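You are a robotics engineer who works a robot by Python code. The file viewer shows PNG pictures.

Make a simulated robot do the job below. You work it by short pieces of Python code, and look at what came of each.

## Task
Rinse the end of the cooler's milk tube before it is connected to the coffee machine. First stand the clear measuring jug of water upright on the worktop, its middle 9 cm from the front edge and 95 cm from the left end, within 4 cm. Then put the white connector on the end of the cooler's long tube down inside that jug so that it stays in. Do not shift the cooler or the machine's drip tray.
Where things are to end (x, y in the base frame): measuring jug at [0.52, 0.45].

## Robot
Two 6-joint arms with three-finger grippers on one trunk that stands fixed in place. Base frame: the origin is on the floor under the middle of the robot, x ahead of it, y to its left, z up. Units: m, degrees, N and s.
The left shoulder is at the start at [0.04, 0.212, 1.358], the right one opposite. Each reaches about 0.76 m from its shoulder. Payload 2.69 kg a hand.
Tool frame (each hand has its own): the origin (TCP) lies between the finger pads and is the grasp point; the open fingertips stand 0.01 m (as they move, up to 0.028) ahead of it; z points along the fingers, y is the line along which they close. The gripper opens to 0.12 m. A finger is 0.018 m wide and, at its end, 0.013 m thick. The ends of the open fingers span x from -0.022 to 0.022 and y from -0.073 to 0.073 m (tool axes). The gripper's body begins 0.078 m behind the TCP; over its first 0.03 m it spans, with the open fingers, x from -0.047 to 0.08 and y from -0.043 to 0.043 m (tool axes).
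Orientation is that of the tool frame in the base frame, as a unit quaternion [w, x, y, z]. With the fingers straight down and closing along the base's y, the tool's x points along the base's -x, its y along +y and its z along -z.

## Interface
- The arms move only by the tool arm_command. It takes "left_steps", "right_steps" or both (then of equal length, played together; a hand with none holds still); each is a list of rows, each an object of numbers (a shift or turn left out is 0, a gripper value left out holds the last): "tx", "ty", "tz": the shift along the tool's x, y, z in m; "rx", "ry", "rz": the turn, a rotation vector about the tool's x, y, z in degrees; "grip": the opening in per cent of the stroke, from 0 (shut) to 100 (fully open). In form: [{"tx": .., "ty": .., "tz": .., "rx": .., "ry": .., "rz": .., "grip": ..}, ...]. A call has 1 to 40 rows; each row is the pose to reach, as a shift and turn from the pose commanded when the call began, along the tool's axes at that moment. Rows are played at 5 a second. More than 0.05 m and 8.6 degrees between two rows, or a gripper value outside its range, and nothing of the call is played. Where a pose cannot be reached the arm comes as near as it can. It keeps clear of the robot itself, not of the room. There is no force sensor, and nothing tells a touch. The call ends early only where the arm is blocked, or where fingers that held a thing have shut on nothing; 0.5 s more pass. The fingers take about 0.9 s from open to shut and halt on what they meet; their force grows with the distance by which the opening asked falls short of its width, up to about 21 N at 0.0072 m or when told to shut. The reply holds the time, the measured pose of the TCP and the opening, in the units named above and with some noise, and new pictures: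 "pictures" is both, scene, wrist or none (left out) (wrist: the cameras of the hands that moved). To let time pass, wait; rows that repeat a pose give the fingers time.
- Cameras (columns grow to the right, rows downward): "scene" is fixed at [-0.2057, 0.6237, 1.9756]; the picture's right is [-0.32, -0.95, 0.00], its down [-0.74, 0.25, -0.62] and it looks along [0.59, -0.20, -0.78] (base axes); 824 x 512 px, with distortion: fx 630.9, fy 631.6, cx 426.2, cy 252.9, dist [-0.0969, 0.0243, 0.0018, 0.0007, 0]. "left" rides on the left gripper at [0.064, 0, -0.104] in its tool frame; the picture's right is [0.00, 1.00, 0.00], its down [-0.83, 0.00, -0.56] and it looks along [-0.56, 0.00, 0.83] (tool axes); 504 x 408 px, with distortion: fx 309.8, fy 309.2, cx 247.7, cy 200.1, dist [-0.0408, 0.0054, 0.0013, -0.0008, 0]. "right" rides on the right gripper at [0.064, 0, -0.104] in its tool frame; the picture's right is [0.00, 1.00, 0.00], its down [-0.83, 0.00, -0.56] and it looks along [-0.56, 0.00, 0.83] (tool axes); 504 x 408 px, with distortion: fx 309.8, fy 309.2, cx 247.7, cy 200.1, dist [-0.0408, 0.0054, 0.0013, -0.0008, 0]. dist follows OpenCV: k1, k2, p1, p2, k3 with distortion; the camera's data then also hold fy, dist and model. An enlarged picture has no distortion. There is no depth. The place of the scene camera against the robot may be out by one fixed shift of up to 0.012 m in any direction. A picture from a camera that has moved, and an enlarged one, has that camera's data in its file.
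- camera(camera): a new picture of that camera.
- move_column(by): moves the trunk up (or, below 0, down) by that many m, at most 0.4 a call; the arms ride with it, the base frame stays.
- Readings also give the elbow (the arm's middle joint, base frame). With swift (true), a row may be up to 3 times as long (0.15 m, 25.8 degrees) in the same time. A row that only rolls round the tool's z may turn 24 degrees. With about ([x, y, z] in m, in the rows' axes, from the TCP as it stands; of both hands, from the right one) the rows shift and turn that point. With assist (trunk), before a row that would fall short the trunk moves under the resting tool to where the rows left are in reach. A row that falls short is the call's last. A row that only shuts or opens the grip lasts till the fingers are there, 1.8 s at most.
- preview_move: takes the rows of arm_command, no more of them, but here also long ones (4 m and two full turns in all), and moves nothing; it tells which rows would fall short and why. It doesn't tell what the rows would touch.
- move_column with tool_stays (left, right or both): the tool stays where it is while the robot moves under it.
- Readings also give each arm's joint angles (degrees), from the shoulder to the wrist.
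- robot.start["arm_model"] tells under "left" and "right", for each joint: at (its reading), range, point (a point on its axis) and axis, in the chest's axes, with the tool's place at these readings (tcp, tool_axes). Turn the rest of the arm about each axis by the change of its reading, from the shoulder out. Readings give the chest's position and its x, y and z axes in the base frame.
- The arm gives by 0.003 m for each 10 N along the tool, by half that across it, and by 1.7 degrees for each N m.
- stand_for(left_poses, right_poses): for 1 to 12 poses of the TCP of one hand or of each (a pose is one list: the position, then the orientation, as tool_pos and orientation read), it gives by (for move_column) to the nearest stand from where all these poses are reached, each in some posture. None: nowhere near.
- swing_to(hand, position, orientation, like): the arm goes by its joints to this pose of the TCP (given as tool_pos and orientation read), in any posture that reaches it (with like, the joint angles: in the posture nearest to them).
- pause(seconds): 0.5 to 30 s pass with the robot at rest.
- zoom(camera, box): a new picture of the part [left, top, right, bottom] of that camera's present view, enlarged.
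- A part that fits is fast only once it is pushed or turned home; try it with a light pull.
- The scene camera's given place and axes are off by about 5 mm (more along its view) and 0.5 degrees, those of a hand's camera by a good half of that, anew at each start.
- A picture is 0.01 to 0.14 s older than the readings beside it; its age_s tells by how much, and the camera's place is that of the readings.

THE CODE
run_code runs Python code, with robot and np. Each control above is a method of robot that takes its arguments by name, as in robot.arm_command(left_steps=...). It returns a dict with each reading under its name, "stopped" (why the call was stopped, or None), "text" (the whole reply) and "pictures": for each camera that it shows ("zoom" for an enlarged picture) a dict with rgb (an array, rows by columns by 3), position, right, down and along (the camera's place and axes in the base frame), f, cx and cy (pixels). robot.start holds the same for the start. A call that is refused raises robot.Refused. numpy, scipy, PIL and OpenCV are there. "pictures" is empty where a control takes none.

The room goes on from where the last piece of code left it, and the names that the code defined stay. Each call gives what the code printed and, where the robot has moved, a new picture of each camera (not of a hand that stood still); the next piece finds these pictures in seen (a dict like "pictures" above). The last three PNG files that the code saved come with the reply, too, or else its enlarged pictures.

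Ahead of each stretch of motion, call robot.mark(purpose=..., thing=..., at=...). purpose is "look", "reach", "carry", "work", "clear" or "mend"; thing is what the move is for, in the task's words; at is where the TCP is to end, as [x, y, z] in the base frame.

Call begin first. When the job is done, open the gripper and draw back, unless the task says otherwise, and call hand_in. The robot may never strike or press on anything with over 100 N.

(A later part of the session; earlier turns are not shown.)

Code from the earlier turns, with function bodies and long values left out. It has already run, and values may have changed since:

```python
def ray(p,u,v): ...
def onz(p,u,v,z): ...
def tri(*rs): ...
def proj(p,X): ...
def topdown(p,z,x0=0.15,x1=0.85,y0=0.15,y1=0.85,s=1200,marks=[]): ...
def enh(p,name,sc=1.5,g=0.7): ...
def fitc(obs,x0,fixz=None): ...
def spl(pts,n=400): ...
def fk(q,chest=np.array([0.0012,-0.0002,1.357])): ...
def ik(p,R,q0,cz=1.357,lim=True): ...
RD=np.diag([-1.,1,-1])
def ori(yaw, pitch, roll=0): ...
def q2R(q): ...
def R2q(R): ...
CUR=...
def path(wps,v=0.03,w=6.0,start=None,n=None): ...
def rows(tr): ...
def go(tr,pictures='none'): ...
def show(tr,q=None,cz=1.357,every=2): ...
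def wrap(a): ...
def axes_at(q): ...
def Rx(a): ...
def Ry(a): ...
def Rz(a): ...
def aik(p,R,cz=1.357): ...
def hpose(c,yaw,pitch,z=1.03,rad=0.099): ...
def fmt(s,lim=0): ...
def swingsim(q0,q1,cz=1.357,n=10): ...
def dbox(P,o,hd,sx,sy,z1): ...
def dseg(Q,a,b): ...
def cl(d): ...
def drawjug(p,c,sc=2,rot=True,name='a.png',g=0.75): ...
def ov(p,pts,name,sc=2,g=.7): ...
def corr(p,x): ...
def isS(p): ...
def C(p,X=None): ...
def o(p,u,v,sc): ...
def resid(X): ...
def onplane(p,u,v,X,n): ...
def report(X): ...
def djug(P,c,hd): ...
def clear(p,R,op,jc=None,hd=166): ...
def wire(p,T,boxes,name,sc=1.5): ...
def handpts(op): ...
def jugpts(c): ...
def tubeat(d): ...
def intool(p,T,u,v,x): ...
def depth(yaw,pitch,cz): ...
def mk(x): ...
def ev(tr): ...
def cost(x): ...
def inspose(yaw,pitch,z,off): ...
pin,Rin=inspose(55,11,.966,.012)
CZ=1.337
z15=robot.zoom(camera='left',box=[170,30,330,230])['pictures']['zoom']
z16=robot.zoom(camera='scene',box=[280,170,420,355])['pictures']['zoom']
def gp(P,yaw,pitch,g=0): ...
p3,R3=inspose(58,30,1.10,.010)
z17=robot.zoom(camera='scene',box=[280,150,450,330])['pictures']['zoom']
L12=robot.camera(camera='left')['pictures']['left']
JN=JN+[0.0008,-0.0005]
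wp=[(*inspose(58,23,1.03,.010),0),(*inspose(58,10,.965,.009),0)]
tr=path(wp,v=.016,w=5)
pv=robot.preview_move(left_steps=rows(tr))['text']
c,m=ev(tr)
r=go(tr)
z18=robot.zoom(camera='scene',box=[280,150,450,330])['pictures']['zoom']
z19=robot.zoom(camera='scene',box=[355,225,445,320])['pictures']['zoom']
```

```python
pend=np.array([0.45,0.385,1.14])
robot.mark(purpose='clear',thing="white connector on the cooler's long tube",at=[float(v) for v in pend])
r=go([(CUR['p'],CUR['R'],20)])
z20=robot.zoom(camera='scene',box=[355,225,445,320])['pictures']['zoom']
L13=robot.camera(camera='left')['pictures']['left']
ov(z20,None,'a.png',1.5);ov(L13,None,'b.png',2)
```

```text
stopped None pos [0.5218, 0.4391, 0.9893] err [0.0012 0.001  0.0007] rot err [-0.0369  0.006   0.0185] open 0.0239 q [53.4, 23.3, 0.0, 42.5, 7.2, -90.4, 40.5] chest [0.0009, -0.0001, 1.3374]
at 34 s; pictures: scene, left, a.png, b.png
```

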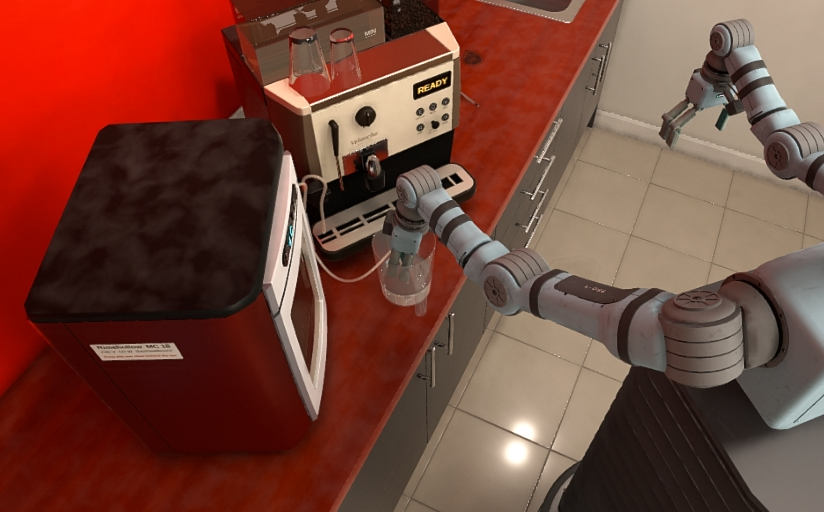

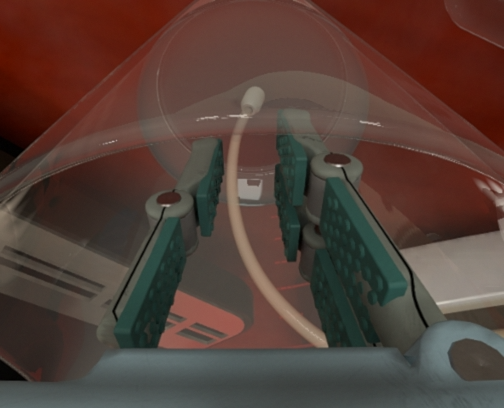

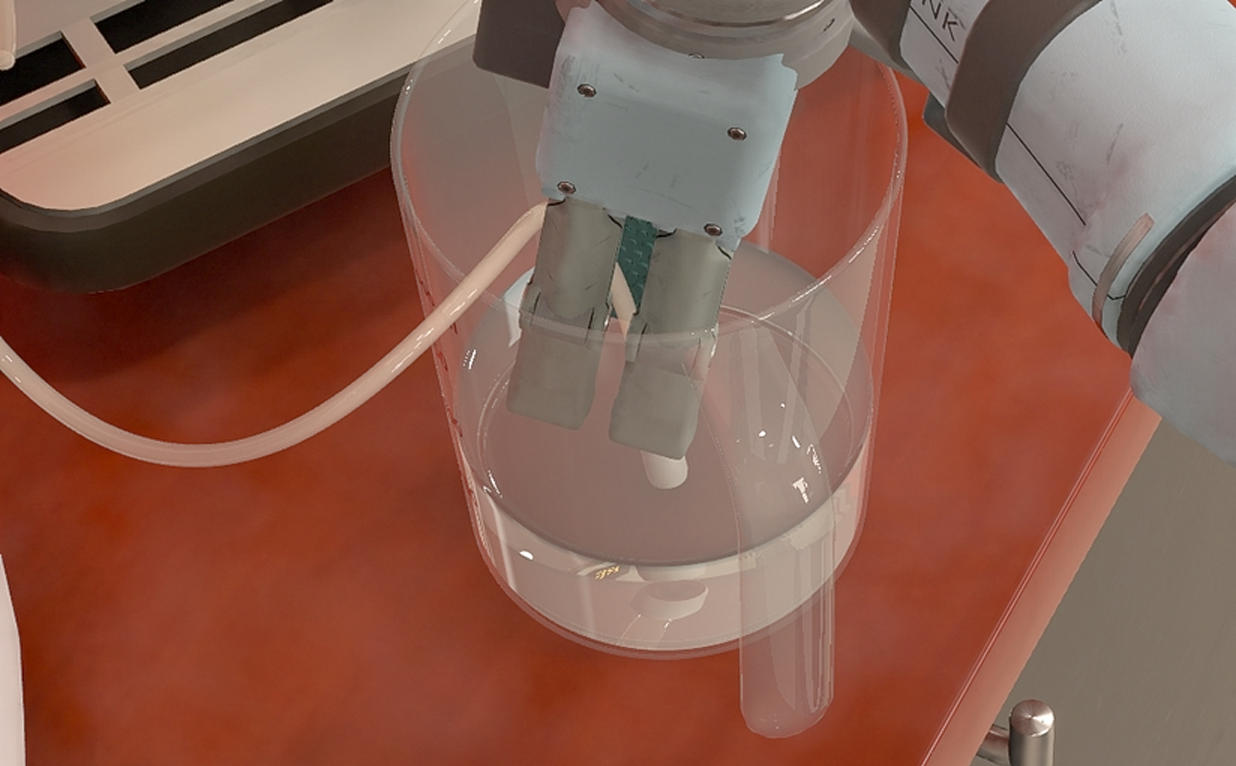

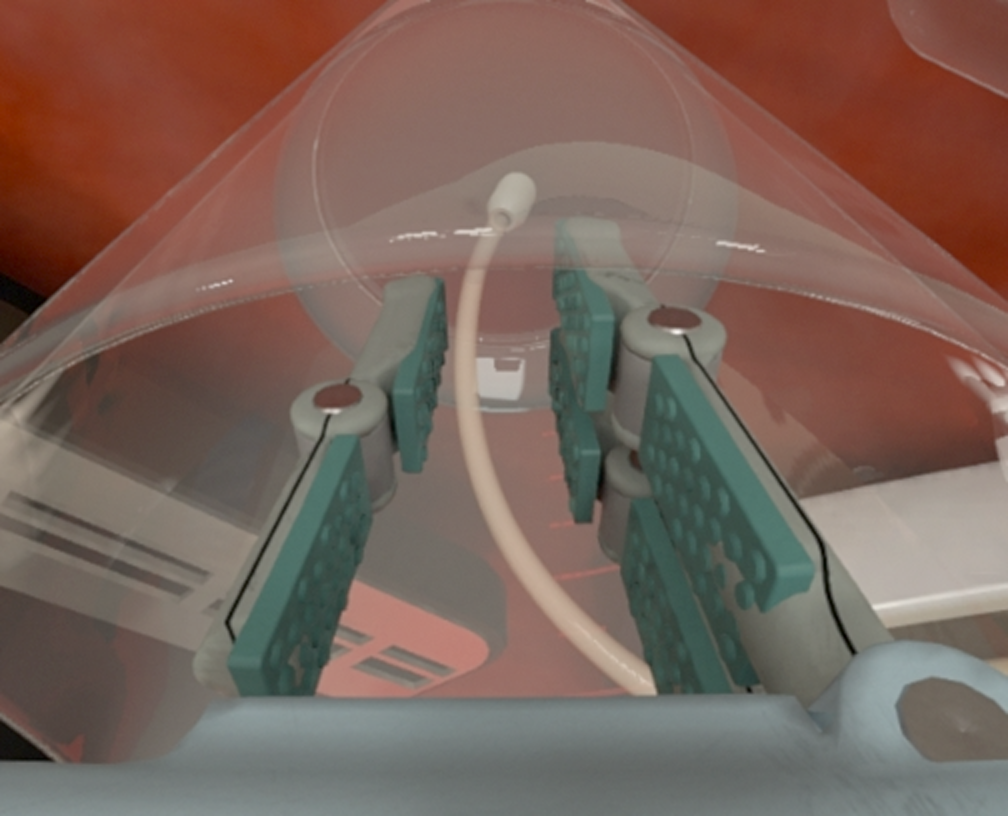

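```python
T13=(np.array(r['left_tool_pos']),q2R(r['left_orientation']))
print('conn',tri(ray(C(L13),512/2,200/2),ray(C(z20),664/1.5,462/1.5)))
tl=spl([(512,200),(490,238),(471,290),(465,360),(471,440),(495,515),(540,590),(600,655),(650,692)])/2
rS=[ray(C(L13),*q) for q in tl]
for q in [(628,315),(616,272),(547,212)]:
    rr=ray(C(z20),q[0]/1.5,q[1]/1.5);c=[tri(rr,s_) for s_ in rS];e=np.array([a[1][0] for a in c]);i=e.argmin()
    print(q,c[i][0],e[i].round(4),i,(c[i][0]-T13[0])@T13[1])
for q in [(547,212),(500,255),(465,290)]:
    for z in (1.04,1.057,1.065):
        P=onz(C(z20),q[0]/1.5,q[1]/1.5,z);print(q,P,np.linalg.norm(P[:2]-JN).round(3),(P-T13[0])@T13[1])
wp=[(*inspose(58,9,.985,-.004),23),(*inspose(58,11,1.03,-.013),23),(*inspose(58,18,1.08,-.024),23),(pend,ori(52,42),45)]
tr=path(wp,v=.016,w=6)
for p,R,g in tr: print(p,fmt(aik(p,R,CZ),-20)[:42],cl(clear(p,R,g*.0012,JN,178)))
print(robot.preview_move(left_steps=rows(tr))['text'])
```

```text
conn (array([0.5135, 0.4363, 0.9287]), [0.0012191413846756993, 0.0012191413846757407])
(628, 315) [0.5286 0.4401 0.9736] 0.0001 111 [-0.0016 -0.0052  0.0162]
(616, 272) [0.5288 0.4424 0.9917] 0.0 157 [-0.0068 -0.0042 -0.0012]
(547, 212) [0.5171 0.4607 1.0354] 0.0007 344 [-0.0236  0.0155 -0.0426]
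(547, 212) [0.5144 0.4614 1.04  ] 0.026 [-0.0235  0.0181 -0.0473]
(547, 212) [0.5011 0.4644 1.057 ] 0.033 [-0.0221  0.0309 -0.0649]
(547, 212) [0.4949 0.4658 1.065 ] 0.037 [-0.0214  0.037  -0.0731]
(500, 255) [0.5057 0.4753 1.04  ] 0.042 [-0.0306  0.0328 -0.0461]
(500, 255) [0.4926 0.4781 1.057 ] 0.049 [-0.029   0.0454 -0.0636]
(500, 255) [0.4864 0.4793 1.065 ] 0.053 [-0.0283  0.0513 -0.0719]
(465, 290) [0.4985 0.4858 1.04  ] 0.054 [-0.0356  0.0445 -0.0452]
(465, 290) [0.4855 0.4884 1.057 ] 0.062 [-0.0339  0.0568 -0.0628]
(465, 290) [0.4794 0.4895 1.065 ] 0.066 [-0.0331  0.0626 -0.0711]
[0.5199 0.4371 0.9901] dn- [53, 24, 44, 8, -91, 40] m23 | dn+ [53 cool 0.128 jug 0.010 hnd 0.008 top 0.049 tray 0.089 mach 0.106
[0.5181 0.4342 0.9946] dn- [52, 24, 46, 8, -93, 41] m21 | dn+ [52 cool 0.130 jug 0.011 hnd 0.008 top 0.054 tray 0.091 mach 0.108
[0.5154 0.4299 1.0024] dn- [52, 24, 49, 9, -96, 41] m18 | dn+ [52 cool 0.134 jug 0.008 hnd 0.011 top 0.062 tray 0.095 mach 0.111
[0.513  0.4261 1.0139] dn- [51, 24, 53, 9, -100, 42] m15 | dn+ [5 cool 0.138 jug 0.008 hnd 0.010 top 0.074 tray 0.101 mach 0.114
[0.5113 0.4234 1.0278] dn- [51, 24, 57, 9, -103, 43] m12 | dn+ [5 cool 0.142 jug 0.009 hnd 0.012 top 0.088 tray 0.108 mach 0.117
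[0.5099 0.4212 1.0422] dn- [51, 24, 61, 9, -106, 43] m9 | dn+ [51 cool 0.145 jug 0.008 hnd 0.015 top 0.102 tray 0.115 mach 0.120
[0.5083 0.4186 1.0564] dn- [51, 24, 64, 8, -109, 43] m6 | dn+ [51 cool 0.147 jug 0.010 hnd 0.017 top 0.116 tray 0.125 mach 0.123
[0.5067 0.4155 1.0712] dn- [51, 24, 68, 7, -112, 44] m3 | dn+ [51 cool 0.150 jug 0.011 hnd 0.017 top 0.130 tray 0.135 mach 0.127
[0.5049 0.4123 1.0859] dn- [50, 23, 73, 5, -114, 44] m0 | dn+ [50 cool 0.153 jug 0.011 hnd 0.020 top 0.144 tray 0.147 mach 0.131
[0.5025 0.4088 1.0989] dn- [50, 22, 77, 3, -116, 44] m-1 | dn+ [5 cool 0.156 jug 0.015 hnd 0.028 top 0.157 tray 0.158 mach 0.137
[0.4984 0.4049 1.1092] dn- [48, 22, 83, 1, -118, 44] m-3 | dn+ [4 cool 0.159 jug 0.022 hnd 0.035 top 0.166 tray 0.169 mach 0.143
[0.4906 0.4005 1.1186] dn- [46, 21, 90, -2, -120, 43] m-5 | dn+ [ cool 0.163 jug 0.031 hnd 0.042 top 0.176 tray 0.181 mach 0.149
[0.4795 0.3958 1.1271] dn- [42, 20, 99, -6, -121, 41] m-6 | dn+ [ cool 0.169 jug 0.040 hnd 0.050 top 0.184 tray 0.195 mach 0.158
[0.4676 0.3913 1.1335] dn- [38, 19, 107, -11, -121, 38] m-6 | dn+ cool 0.175 jug 0.049 hnd 0.056 top 0.190 tray 0.208 mach 0.168
[0.458  0.3878 1.1374] dn- [35, 17, 113, -15, -121, 36] m-5 | dn+ cool 0.180 jug 0.056 hnd 0.061 top 0.194 tray 0.218 mach 0.176
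[0.452  0.3857 1.1394] dn- [33, 16, 117, -17, -120, 34] m-4 | dn+ cool 0.183 jug 0.061 hnd 0.063 top 0.196 tray 0.223 mach 0.182
[0.45  0.385 1.14 ] dn- [32, 16, 118, -18, -119, 34] m-4 | dn+ cool 0.184 jug 0.062 hnd 0.064 top 0.197 tray 0.225 mach 0.184
left hand would fall short: row 10, 11, 12, 13, 14, 15, 16, 17 (row 10: joint 5 at its end (1 is at the shoulder); short by 0.006 m and 1.0 degrees; no clear posture reaches the last pose from here; it does with the tool turned by [-7.0, -9.0, -10.0] degrees about the base axes; with assist the robot looks for a place from which the rows are in reach)
at 34 s; pictures: scene
```

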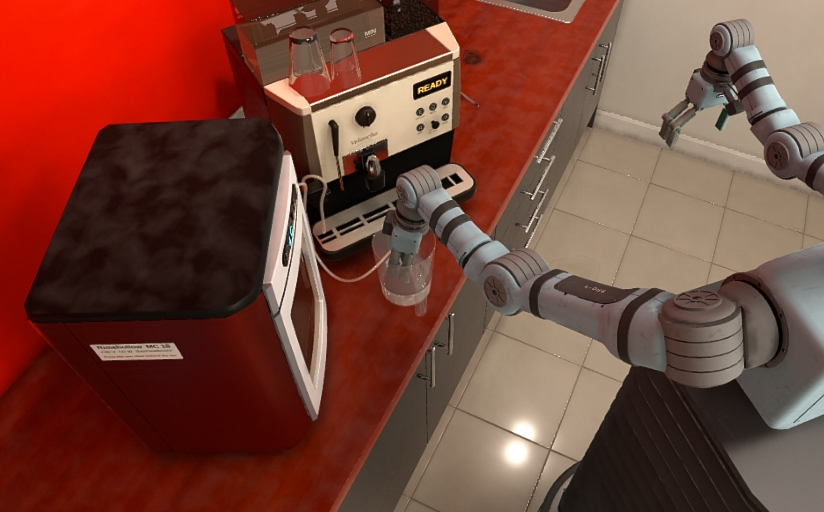

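```python
wp=[(*inspose(58,9,.983,-.003),23),(*inspose(58,13,1.03,-.009),23),(*inspose(58,27,1.078,-.016),23)]
tr=path(wp,v=.014,w=5)
for p,R,g in tr: print(p,fmt(aik(p,R,CZ),-20)[:42],cl(clear(p,R,g*.0012,JN,178)))
pv=robot.preview_move(left_steps=rows(tr))['text'];print(pv)
c,m=ev(tr);assert 'every row' in pv and c.min()>.006
pend=np.array([0.42,0.35,1.13])
robot.mark(purpose='clear',thing="white connector on the cooler's long tube",at=[float(v) for v in pend])
r=go(tr)
z21=robot.zoom(camera='scene',box=[355,225,445,320])['pictures']['zoom']
L14=robot.camera(camera='left')['pictures']['left']
ov(z21,None,'a.png',1.5);ov(L14,None,'b.png',2)
```

```text
[0.5198 0.4369 0.9905] dn- [53, 24, 44, 8, -91, 40] m23 | dn+ [53 cool 0.128 jug 0.011 hnd 0.008 top 0.050 tray 0.089 mach 0.106
[0.5174 0.4331 0.9961] dn- [52, 24, 47, 8, -94, 41] m21 | dn+ [52 cool 0.131 jug 0.010 hnd 0.009 top 0.056 tray 0.092 mach 0.109
[0.5146 0.4286 1.0058] dn- [52, 24, 50, 9, -97, 42] m17 | dn+ [52 cool 0.135 jug 0.009 hnd 0.009 top 0.066 tray 0.097 mach 0.112
[0.5131 0.4262 1.0176] dn- [51, 24, 54, 9, -100, 42] m14 | dn+ [5 cool 0.138 jug 0.008 hnd 0.011 top 0.077 tray 0.102 mach 0.115
[0.5121 0.4247 1.0301] dn- [51, 24, 58, 8, -103, 43] m12 | dn+ [5 cool 0.141 jug 0.011 hnd 0.012 top 0.090 tray 0.107 mach 0.117
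[0.5113 0.4233 1.0429] dn- [50, 24, 62, 8, -105, 43] m9 | dn+ [50 cool 0.142 jug 0.010 hnd 0.014 top 0.102 tray 0.114 mach 0.119
[0.5101 0.4215 1.0554] dn- [50, 24, 66, 7, -108, 43] m7 | dn+ [50 cool 0.143 jug 0.013 hnd 0.016 top 0.114 tray 0.122 mach 0.123
[0.5086 0.4191 1.0676] dn- [49, 23, 71, 5, -110, 44] m5 | dn+ [49 cool 0.145 jug 0.013 hnd 0.017 top 0.126 tray 0.131 mach 0.127
[0.5069 0.4163 1.0798] dn- [47, 22, 77, 2, -112, 44] m3 | dn+ [47 cool 0.147 jug 0.014 hnd 0.017 top 0.137 tray 0.141 mach 0.133
[0.5052 0.4136 1.0907] dn- [46, 21, 82, -2, -113, 44] m2 | dn+ [4 cool 0.149 jug 0.016 hnd 0.020 top 0.147 tray 0.150 mach 0.135
[0.5041 0.4118 1.0972] dn- [45, 20, 85, -4, -113, 43] m1 | dn+ [4 cool 0.150 jug 0.018 hnd 0.024 top 0.153 tray 0.156 mach 0.135
[0.5037 0.4112 1.0994] dn- [44, 20, 86, -5, -113, 43] m1 | dn+ [4 cool 0.151 jug 0.019 hnd 0.026 top 0.155 tray 0.158 mach 0.136
every row is in reach
stopped None pos [0.5028, 0.4119, 1.1001] err [-0.0009  0.0007  0.0007] rot err [-0.1989  0.0562  0.0153] open 0.0271 q [44.3, 20.1, 0.0, 86.4, -5.3, -113.2, 43.3] chest [0.001, -0.0004, 1.3374]
at 37 s; pictures: scene, left, a.png, b.png
```

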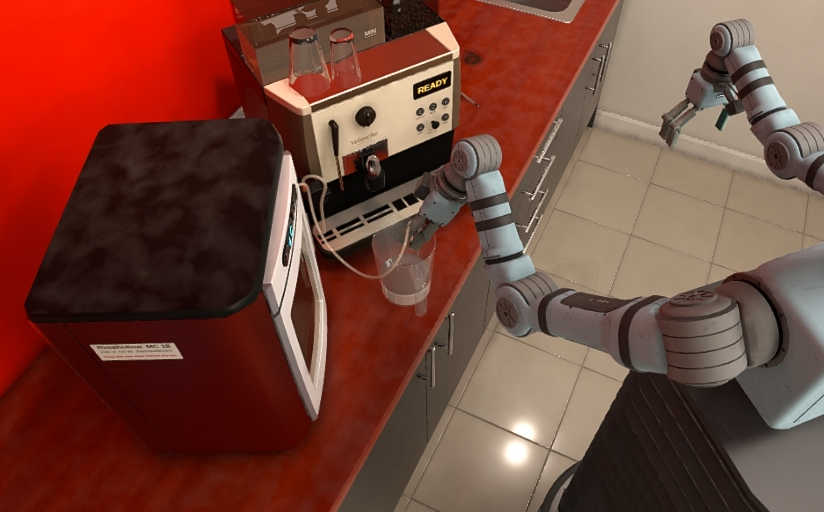

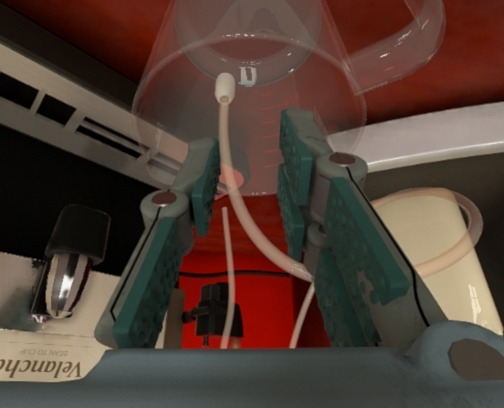

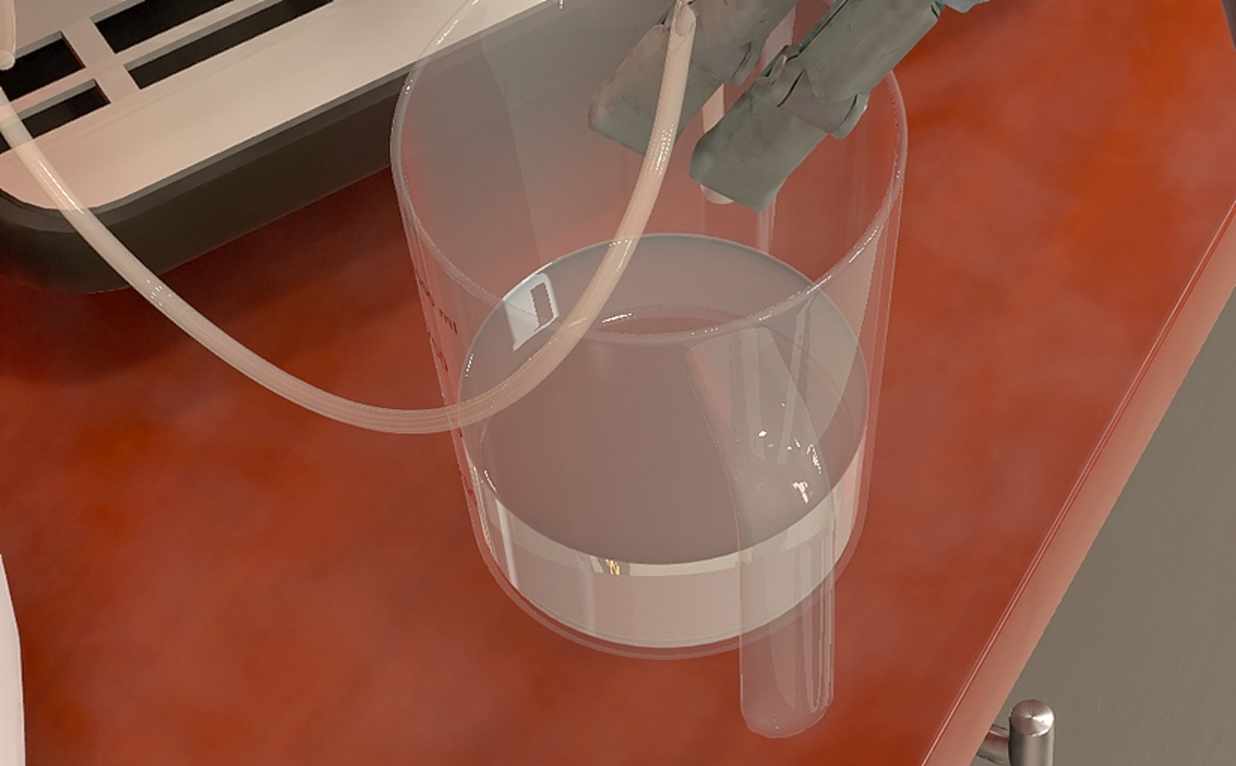

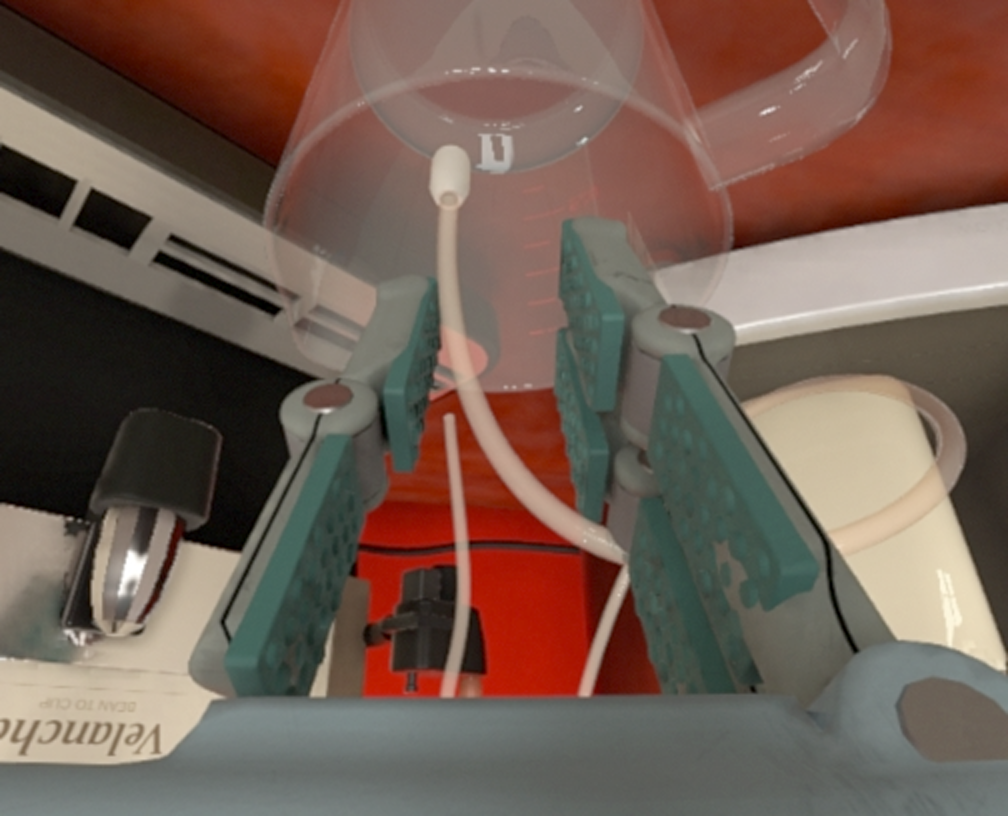

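```python
T14=(np.array(r['left_tool_pos']),q2R(r['left_orientation']))
z22=robot.zoom(camera='scene',box=[300,170,460,310])['pictures']['zoom']
z23=robot.zoom(camera='scene',box=[380,190,460,270])['pictures']['zoom']
ov(z22,None,'a.png',1.5);ov(z23,None,'b.png',1.5)
print('conn',tri(ray(C(L14),450/2,175/2),ray(C(z21),718/1.5,182/1.5)))
tl=spl([(560,518),(620,548),(730,560),(840,540),(910,510),(950,455),(925,402),(870,382),(810,385),(750,415)])/2
rS=[ray(C(L14),*q) for q in tl]
for q in [(683,20),(672,100),(655,170),(628,240),(590,305),(540,365),(480,408),(410,421),(330,402)]:
    rr=ray(C(z21),q[0]/1.5,q[1]/1.5);c=[tri(rr,s_) for s_ in rS];e=np.array([a[1][0] for a in c])
    for i in range(1,399):
        if e[i]<e[i-1] and e[i]<e[i+1] and e[i]<.003:
            P=c[i][0];print(q,P,e[i].round(4),i,(P-T14[0])@T14[1],'r %.3f hd %.0f'%(np.linalg.norm(P[:2]-JN),np.degrees(np.arctan2(*(P[:2]-JN)[::-1]))))
```

```text
conn (array([0.52  , 0.4181, 1.0267]), [0.0002204092129173343, 0.0002204092129175075])
(683, 20) [0.4832 0.4349 1.1329] 0.0 60 [-0.023   0.0287 -0.0252] r 0.033 hd -180
(672, 100) [0.462  0.444  1.1337] 0.0 139 [-0.0202  0.0516 -0.0275] r 0.055 hd 171
(655, 170) [0.4479 0.4523 1.1298] 0.0 192 [-0.0181  0.068  -0.0243] r 0.071 hd 166
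(628, 240) [0.4372 0.4619 1.1226] 0.0 229 [-0.017   0.0821 -0.0167] r 0.084 hd 161
(628, 240) [0.4567 0.4569 1.0969] 0.0001 375 [-0.0109  0.063   0.009 ] r 0.063 hd 160
(590, 305) [0.4307 0.4727 1.1127] 0.0 254 [-0.0177  0.0934 -0.0053] r 0.094 hd 156
(590, 305) [0.4468 0.4689 1.0911] 0.0 345 [-0.0127  0.0777  0.0164] r 0.077 hd 154
(540, 365) [0.4282 0.4852 1.1   ] 0.0 275 [-0.0202  0.1021  0.0102] r 0.101 hd 150
(540, 365) [0.4372 0.4832 1.0877] 0.0 318 [-0.0175  0.0934  0.0226] r 0.093 hd 149
(480, 408) [0.4267 0.4994 1.0926] 0.0 279 [-0.027   0.1109  0.0219] r 0.110 hd 144
(480, 408) [0.4346 0.4978 1.0818] 0.0 313 [-0.0246  0.1034  0.0328] r 0.103 hd 142
(410, 421) [0.4252 0.515  1.0969] 0.0001 257 [-0.04    0.1204  0.0237] r 0.121 hd 139
(410, 421) [0.4448 0.5116 1.0701] 0.0001 341 [-0.0346  0.1021  0.051 ] r 0.105 hd 133
(330, 402) [0.4316 0.5303 1.1021] 0.0 230 [-0.057   0.1231  0.0263] r 0.127 hd 132
(330, 402) [0.4614 0.526  1.062 ] 0.0001 375 [-0.0496  0.0956  0.0676] r 0.106 hd 121
at 37 s; pictures: a.png, b.png
```

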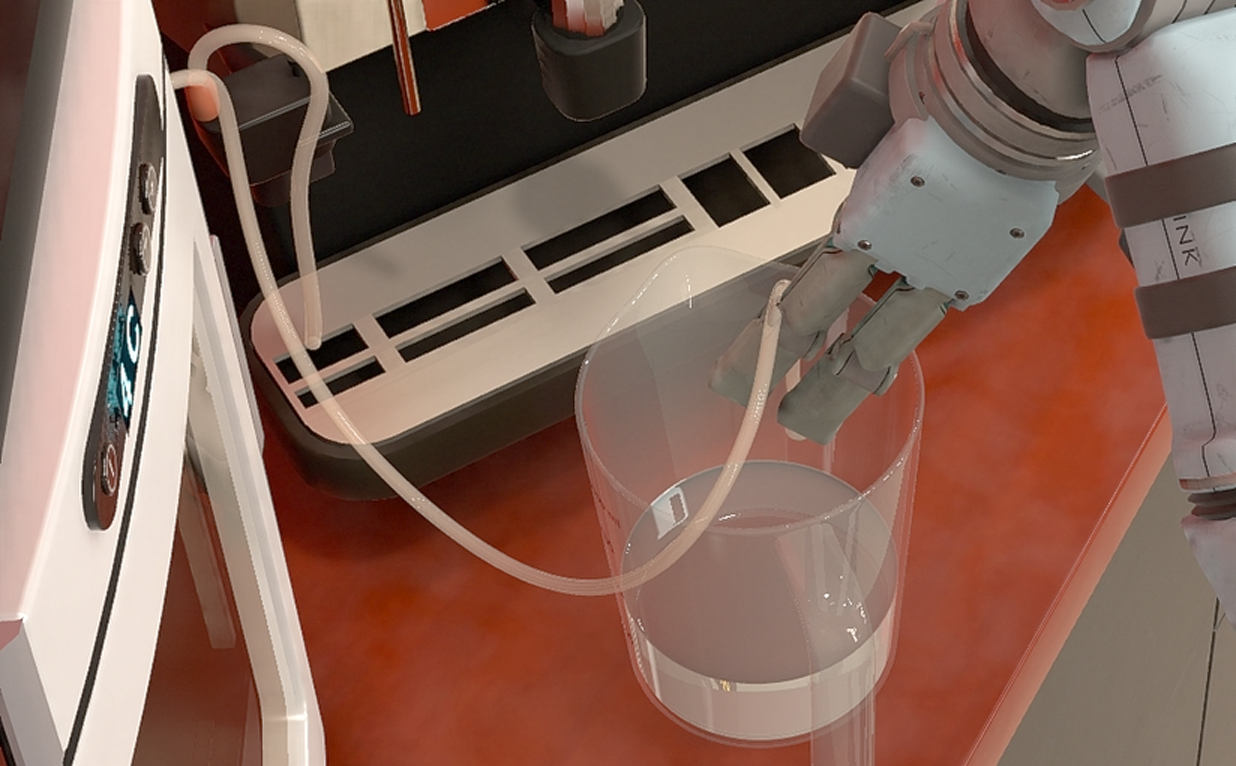

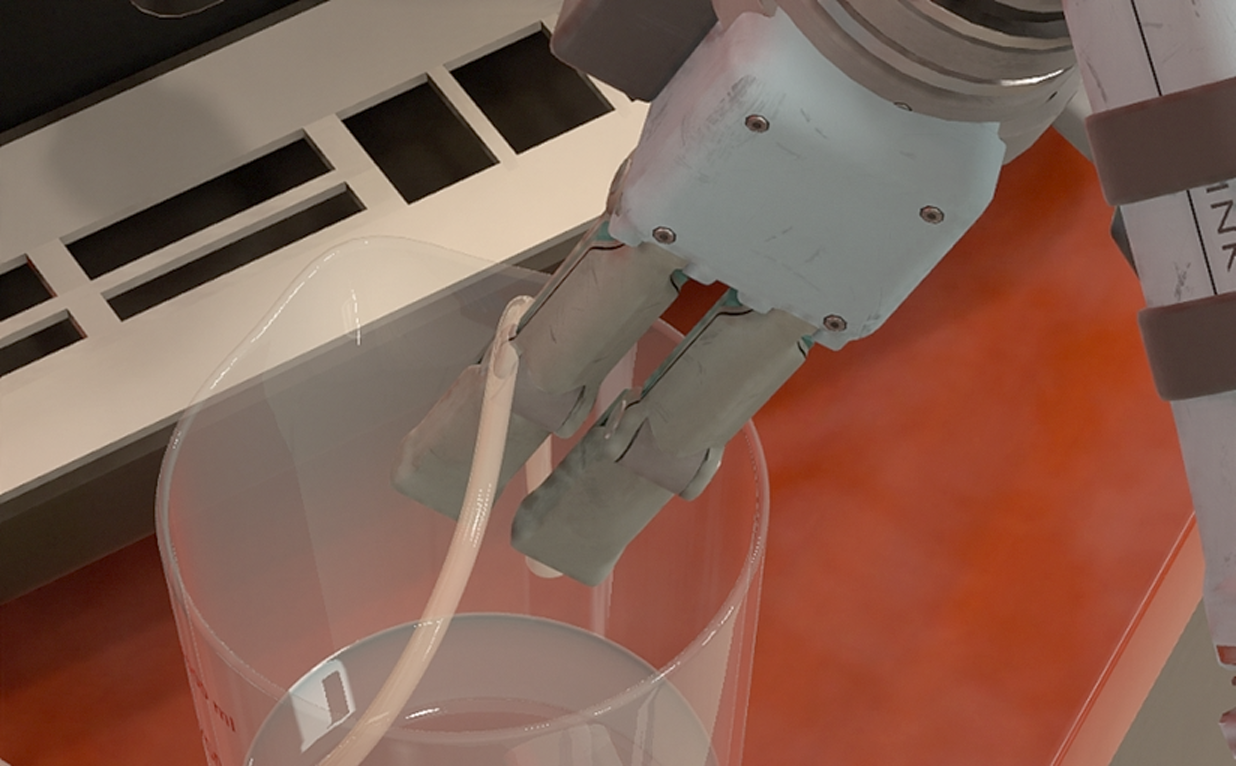

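```python
def upr(yaw,tilt,z,dx=0,dy=0,th=35):
    R=Rz(th)@Ry(-tilt)@Rz(yaw-th)@RD
    return np.r_[JN,z]+(dy-0.006)*R[:,1]+dx*R[:,0],R
wp=[(*upr(62,15,1.06,0.004,-0.004),25),(*upr(78,6,1.02,0,-0.003),30),(*upr(105,4.5,1.008),35),(*upr(132,4.5,1.008),37)]
tr=path(wp,v=.015,w=7)
for p,R,g in tr: print(p,round(g),fmt(aik(p,R,CZ),-20)[:42],cl(clear(p,R,g*.0012,JN,178)))
pv=robot.preview_move(left_steps=rows(tr))['text'];print(pv)
for z in (1.05,1.08,1.10,1.115):
    print(z,[ (t,fmt(aik(*upr(132,t,z),CZ),-20)[:42]) for t in (1,2.5,4)])
c,m=ev(tr);assert 'every row' in pv and c.min()>.006
robot.mark(purpose='mend',thing="white connector on the cooler's long tube",at=[float(v) for v in tr[-1][0]])
r=go(tr)
T15=(np.array(r['left_tool_pos']),q2R(r['left_orientation']))
z24=robot.zoom(camera='scene',box=[355,220,445,315])['pictures']['zoom']
L15=robot.camera(camera='left')['pictures']['left']
ov(z24,None,'a.png',1.5);ov(L15,None,'b.png',2)
```

```text
[0.5047 0.4119 1.0982] 23 dn- [44, 20, 86, -4, -113, 43] m2 | dn+ [4 cool 0.150 jug 0.019 hnd 0.025 top 0.154 tray 0.157 mach 0.135
[0.5076 0.4139 1.0945] 23 dn- [45, 22, 84, -1, -112, 44] m3 | dn+ [4 cool 0.148 jug 0.021 hnd 0.024 top 0.150 tray 0.152 mach 0.131
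[0.5121 0.4171 1.0881] 24 dn- [46, 23, 81, 3, -110, 45] m4 | dn+ [46 cool 0.145 jug 0.021 hnd 0.024 top 0.143 tray 0.144 mach 0.127
[0.5175 0.421  1.0789] 24 dn- [47, 25, 76, 8, -108, 46] m7 | dn+ [47 cool 0.141 jug 0.018 hnd 0.027 top 0.134 tray 0.133 mach 0.120
[0.5221 0.4251 1.067 ] 25 dn- [49, 26, 70, 11, -105, 48] m10 | dn+ [ cool 0.139 jug 0.016 hnd 0.028 top 0.122 tray 0.120 mach 0.115
[0.5237 0.4282 1.0538] 26 dn- [50, 26, 63, 14, -102, 49] m12 | dn+ [ cool 0.135 jug 0.014 hnd 0.025 top 0.110 tray 0.109 mach 0.113
[0.5246 0.4307 1.0376] 28 dn- [53, 26, 53, 13, -100, 52] m15 | dn+ [ cool 0.129 jug 0.013 hnd 0.021 top 0.095 tray 0.097 mach 0.107
[0.525  0.4326 1.024 ] 29 dn- [57, 25, 43, 12, -96, 56] m18 | dn+ [5 cool 0.125 jug 0.011 hnd 0.023 top 0.083 tray 0.088 mach 0.102
[0.525  0.4338 1.018 ] 31 dn- [59, 25, 38, 11, -94, 62] m20 | dn+ [5 cool 0.124 jug 0.011 hnd 0.022 top 0.078 tray 0.084 mach 0.102
[0.5243 0.4348 1.0138] 32 dn- [60, 25, 36, 11, -93, 68] m21 | dn+ [6 cool 0.124 jug 0.011 hnd 0.020 top 0.074 tray 0.083 mach 0.104
[0.5234 0.4355 1.0106] 33 dn- [60, 25, 35, 11, -92, 74] m22 | dn+ [6 cool 0.122 jug 0.011 hnd 0.018 top 0.071 tray 0.082 mach 0.107
[0.5225 0.4362 1.0088] 34 dn- [60, 25, 34, 11, -92, 80] m23 | dn+ [6 cool 0.119 jug 0.011 hnd 0.014 top 0.070 tray 0.082 mach 0.108
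[0.5219 0.4369 1.0084] 35 dn- [60, 25, 33, 11, -92, 86] m23 | dn+ [6 cool 0.118 jug 0.011 hnd 0.011 top 0.070 tray 0.082 mach 0.107
[0.5215 0.4375 1.0084] 36 dn- [61, 25, 33, 11, -92, 93] m23 | dn+ [6 cool 0.117 jug 0.010 hnd 0.010 top 0.070 tray 0.081 mach 0.106
[0.5212 0.4381 1.0084] 36 dn- [60, 25, 33, 11, -92, 99] m23 | dn+ [6 cool 0.117 jug 0.010 hnd 0.009 top 0.070 tray 0.081 mach 0.104
[0.5209 0.4386 1.0085] 37 dn- [60, 25, 33, 11, -92, 104] m23 | dn+ [ cool 0.115 jug 0.010 hnd 0.009 top 0.070 tray 0.082 mach 0.103
[0.5208 0.4389 1.0085] 37 dn- [60, 25, 34, 11, -92, 108] m23 | dn+ [ cool 0.114 jug 0.010 hnd 0.010 top 0.070 tray 0.082 mach 0.102
[0.5208 0.439  1.0085] 37 dn- [60, 25, 34, 11, -92, 110] m23 | dn+ [ cool 0.114 jug 0.010 hnd 0.010 top 0.070 tray 0.082 mach 0.102
[0.5207 0.4391 1.0085] 37 dn- [60, 25, 34, 11, -92, 111] m23 | dn+ [ cool 0.114 jug 0.009 hnd 0.010 top 0.070 tray 0.082 mach 0.102
every row is in reach
1.05 [(1, 'dn- [70, 26, 25, 9, -96, 109] m19 | dn+ [7'), (2.5, 'dn- [65, 26, 33, 10, -98, 110] m16 | dn+ ['), (4, 'dn- [62, 26, 39, 11, -100, 111] m15 | dn+ ')]
1.08 [(1, 'dn- [71, 26, 30, 8, -101, 109] m13 | dn+ ['), (2.5, 'dn- [67, 26, 37, 10, -103, 110] m11 | dn+ '), (4, 'dn- [65, 27, 42, 11, -105, 111] m10 | dn+ ')]
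1.1 [(1, 'dn- [72, 26, 31, 8, -104, 109] m10 | dn+ ['), (2.5, 'dn- [69, 26, 38, 9, -106, 110] m8 | dn+ [6'), (4, 'dn- [67, 27, 43, 10, -107, 111] m7 | dn+ [')]
1.115 [(1, 'dn- [74, 26, 32, 7, -106, 109] m8 | dn+ [7'), (2.5, 'dn- [71, 26, 38, 8, -108, 110] m6 | dn+ [7'), (4, 'dn- [68, 27, 43, 9, -109, 111] m5 | dn+ [6')]
stopped None pos [0.5216, 0.4402, 1.0099] err [0.0009 0.0011 0.0014] rot err [ 0.1559 -0.0395 -0.0956] open 0.0456 q [60.1, 25.5, 0.0, 34.0, 11.3, -91.9, 110.8] chest [0.0008, -0.0001, 1.3374]
at 42 s; pictures: scene, left, a.png, b.png
```

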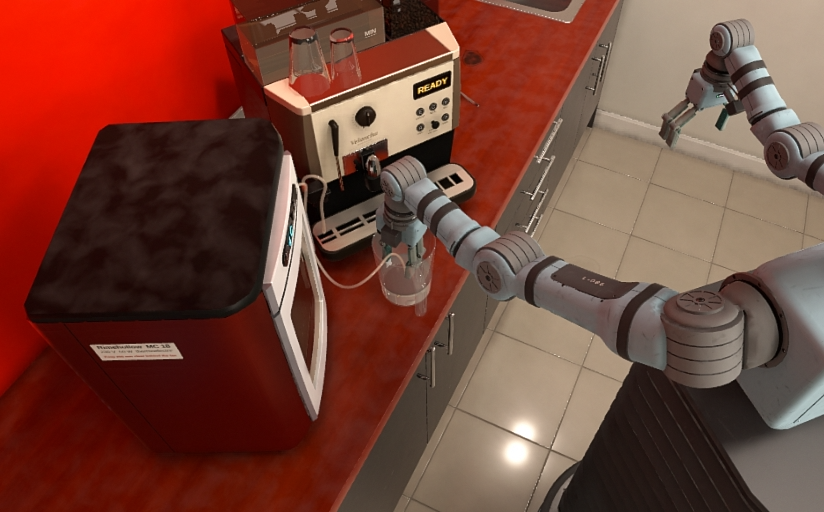

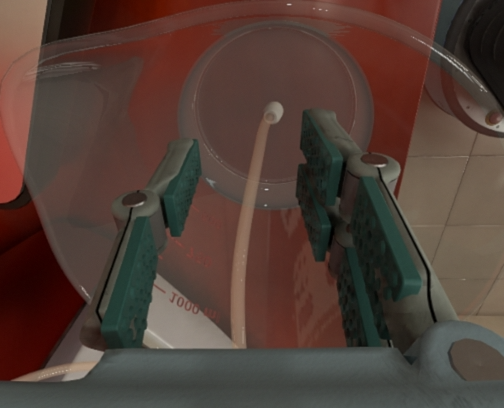

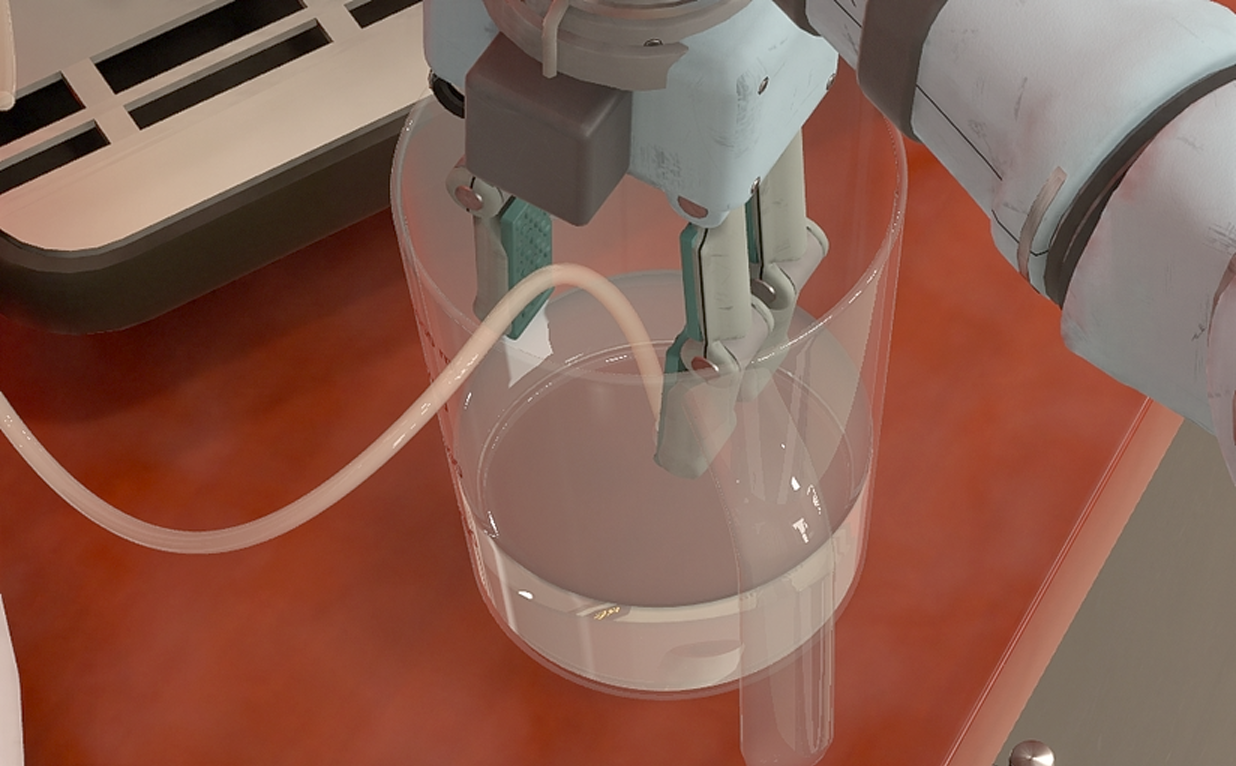

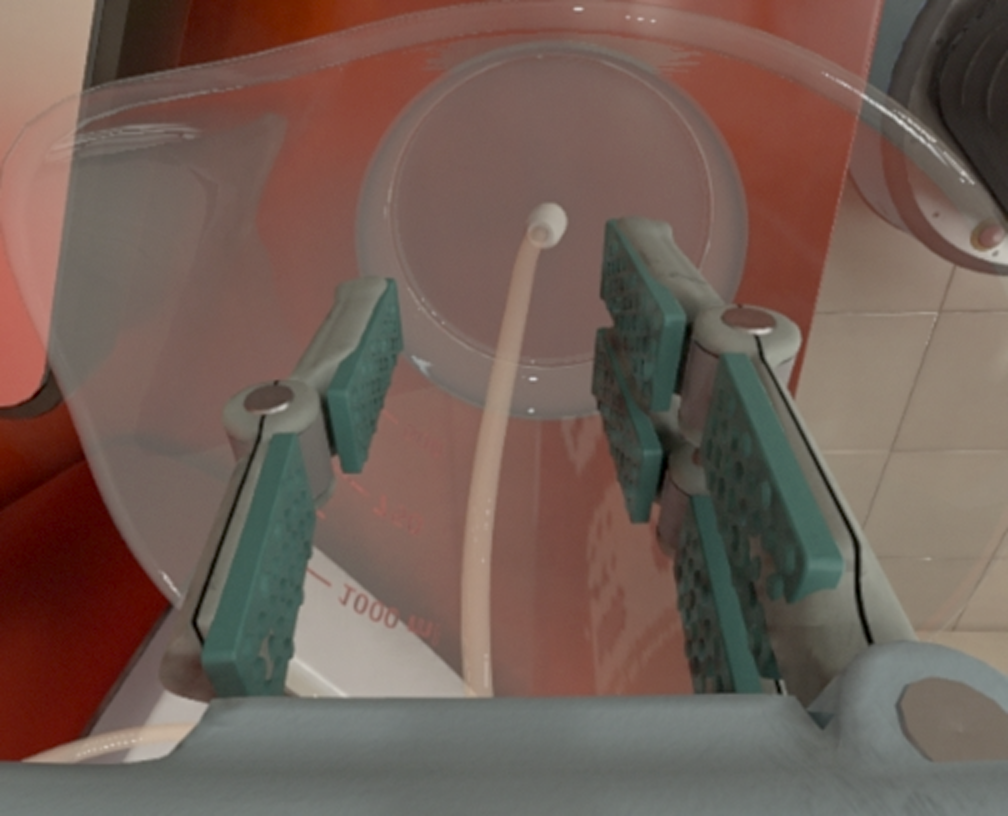

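```python
def Rtl(yaw,tilt,th=35): return Rz(th)@Ry(-tilt)@Rz(yaw-th)@RD
pend=np.array([0.43,0.37,1.15])
wp=[(*upr(132,4.5,1.06),37),(*upr(130,9,1.108),37),(np.array([.517,.436,1.133]),Rtl(112,33),40),(np.array([.485,.412,1.146]),Rtl(95,55),65),(pend,Rtl(85,72),100)]
tr=path(wp,v=.022,w=6.5)
for p,R,g in tr: print(p,round(g),fmt(aik(p,R,CZ),-20)[:42],cl(clear(p,R,g*.0012,JN,178)))
pv=robot.preview_move(left_steps=rows(tr))['text'];print(pv)
c,m=ev(tr);assert 'every row' in pv and c.min()>.006 and m.min()>.5
robot.mark(purpose='clear',thing="white connector on the cooler's long tube",at=[float(v) for v in pend])
r=go(tr)
z25=robot.zoom(camera='scene',box=[355,220,445,315])['pictures']['zoom']
L16=robot.camera(camera='left')['pictures']['left']
ov(z25,None,'a.png',1.5);ov(L16,None,'b.png',2)
```

```text
[0.5207 0.4391 1.0104] 37 dn- [60, 25, 34, 11, -92, 111] m22 | dn+ [ cool 0.114 jug 0.010 hnd 0.010 top 0.072 tray 0.083 mach 0.102
[0.5207 0.4391 1.0163] 37 dn- [60, 26, 36, 11, -94, 111] m21 | dn+ [ cool 0.114 jug 0.010 hnd 0.012 top 0.078 tray 0.085 mach 0.102
[0.5207 0.4391 1.026 ] 37 dn- [60, 26, 37, 11, -96, 111] m19 | dn+ [ cool 0.114 jug 0.011 hnd 0.012 top 0.088 tray 0.089 mach 0.102
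[0.5207 0.4391 1.0396] 37 dn- [61, 26, 39, 11, -98, 111] m16 | dn+ [ cool 0.114 jug 0.011 hnd 0.014 top 0.101 tray 0.097 mach 0.102
[0.5207 0.4391 1.0572] 37 dn- [62, 26, 42, 11, -101, 112] m13 | dn+  cool 0.114 jug 0.013 hnd 0.017 top 0.119 tray 0.108 mach 0.102
[0.5208 0.4391 1.0799] 37 dn- [63, 27, 46, 11, -105, 112] m9 | dn+ [ cool 0.115 jug 0.014 hnd 0.019 top 0.141 tray 0.125 mach 0.103
[0.5208 0.439  1.102 ] 37 dn- [62, 27, 52, 12, -109, 112] m6 | dn+ [ cool 0.117 jug 0.029 hnd 0.032 top 0.162 tray 0.144 mach 0.106
[0.5208 0.4388 1.1128] 37 dn- [60, 28, 59, 12, -111, 111] m4 | dn+ [ cool 0.120 jug 0.037 hnd 0.040 top 0.171 tray 0.154 mach 0.107
[0.5204 0.4385 1.1192] 38 dn- [57, 28, 67, 12, -111, 110] m3 | dn+ [ cool 0.125 jug 0.041 hnd 0.044 top 0.176 tray 0.162 mach 0.106
[0.5198 0.438  1.1241] 39 dn- [52, 28, 75, 12, -111, 108] m4 | dn+ [ cool 0.132 jug 0.043 hnd 0.047 top 0.177 tray 0.169 mach 0.105
[0.5188 0.4373 1.128 ] 39 dn- [48, 29, 83, 12, -109, 106] m5 | dn+ [ cool 0.136 jug 0.045 hnd 0.050 top 0.178 tray 0.176 mach 0.105
[0.5176 0.4364 1.1315] 40 dn- [44, 30, 90, 12, -107, 104] m7 | dn+ [ cool 0.139 jug 0.047 hnd 0.054 top 0.179 tray 0.182 mach 0.105
[0.5156 0.435  1.135 ] 43 dn- [40, 31, 96, 11, -105, 103] m10 | dn+  cool 0.143 jug 0.048 hnd 0.056 top 0.180 tray 0.185 mach 0.106
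[0.5108 0.4314 1.1384] 49 dn- [36, 31, 102, 9, -103, 101] m12 | dn+  cool 0.148 jug 0.046 hnd 0.055 top 0.180 tray 0.191 mach 0.109
[0.5036 0.426  1.1414] 54 dn- [32, 31, 108, 7, -101, 99] m14 | dn+ [ cool 0.152 jug 0.042 hnd 0.052 top 0.180 tray 0.198 mach 0.116
[0.4947 0.4193 1.144 ] 60 dn- [27, 30, 114, 3, -99, 97] m16 | dn+ [2 cool 0.158 jug 0.037 hnd 0.049 top 0.179 tray 0.206 mach 0.126
[0.4849 0.4119 1.146 ] 65 dn- [22, 29, 120, -2, -96, 94] m18 | dn+ [ cool 0.166 jug 0.034 hnd 0.046 top 0.178 tray 0.214 mach 0.137
[0.4726 0.4026 1.1476] 75 dn- [17, 27, 125, -7, -93, 92] m18 | dn+ [ cool 0.177 jug 0.033 hnd 0.045 top 0.176 tray 0.226 mach 0.152
[0.4589 0.3921 1.1487] 84 dn- [13, 25, 130, -13, -90, 89] m14 | dn+  cool 0.188 jug 0.041 hnd 0.047 top 0.174 tray 0.239 mach 0.168
[0.4468 0.3829 1.1494] 91 dn- [9, 21, 133, -18, -87, 87] m10 | dn+ [ cool 0.198 jug 0.051 hnd 0.050 top 0.172 tray 0.251 mach 0.184
[0.4376 0.3758 1.1498] 96 dn- [6, 19, 136, -22, -84, 84] m8 | dn+ [6 cool 0.206 jug 0.060 hnd 0.053 top 0.172 tray 0.261 mach 0.196
[0.4319 0.3715 1.15  ] 99 dn- [4, 17, 137, -25, -82, 83] m7 | dn+ [4 cool 0.211 jug 0.066 hnd 0.056 top 0.171 tray 0.266 mach 0.203
[0.43 0.37 1.15] 100 dn- [3, 16, 137, -26, -81, 83] m6 | dn+ [3 cool 0.213 jug 0.068 hnd 0.057 top 0.171 tray 0.268 mach 0.206
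every row is in reach
stopped None pos [0.4306, 0.3714, 1.1517] err [0.0006 0.0014 0.0017] rot err [-0.1054 -0.1242 -0.024 ] open 0.1186 q [3.5, 16.3, 0.0, 137.2, -25.4, -81.2, 82.8] chest [0.0006, -0.0003, 1.3374]
at 47 s; pictures: scene, left, a.png, b.png
```

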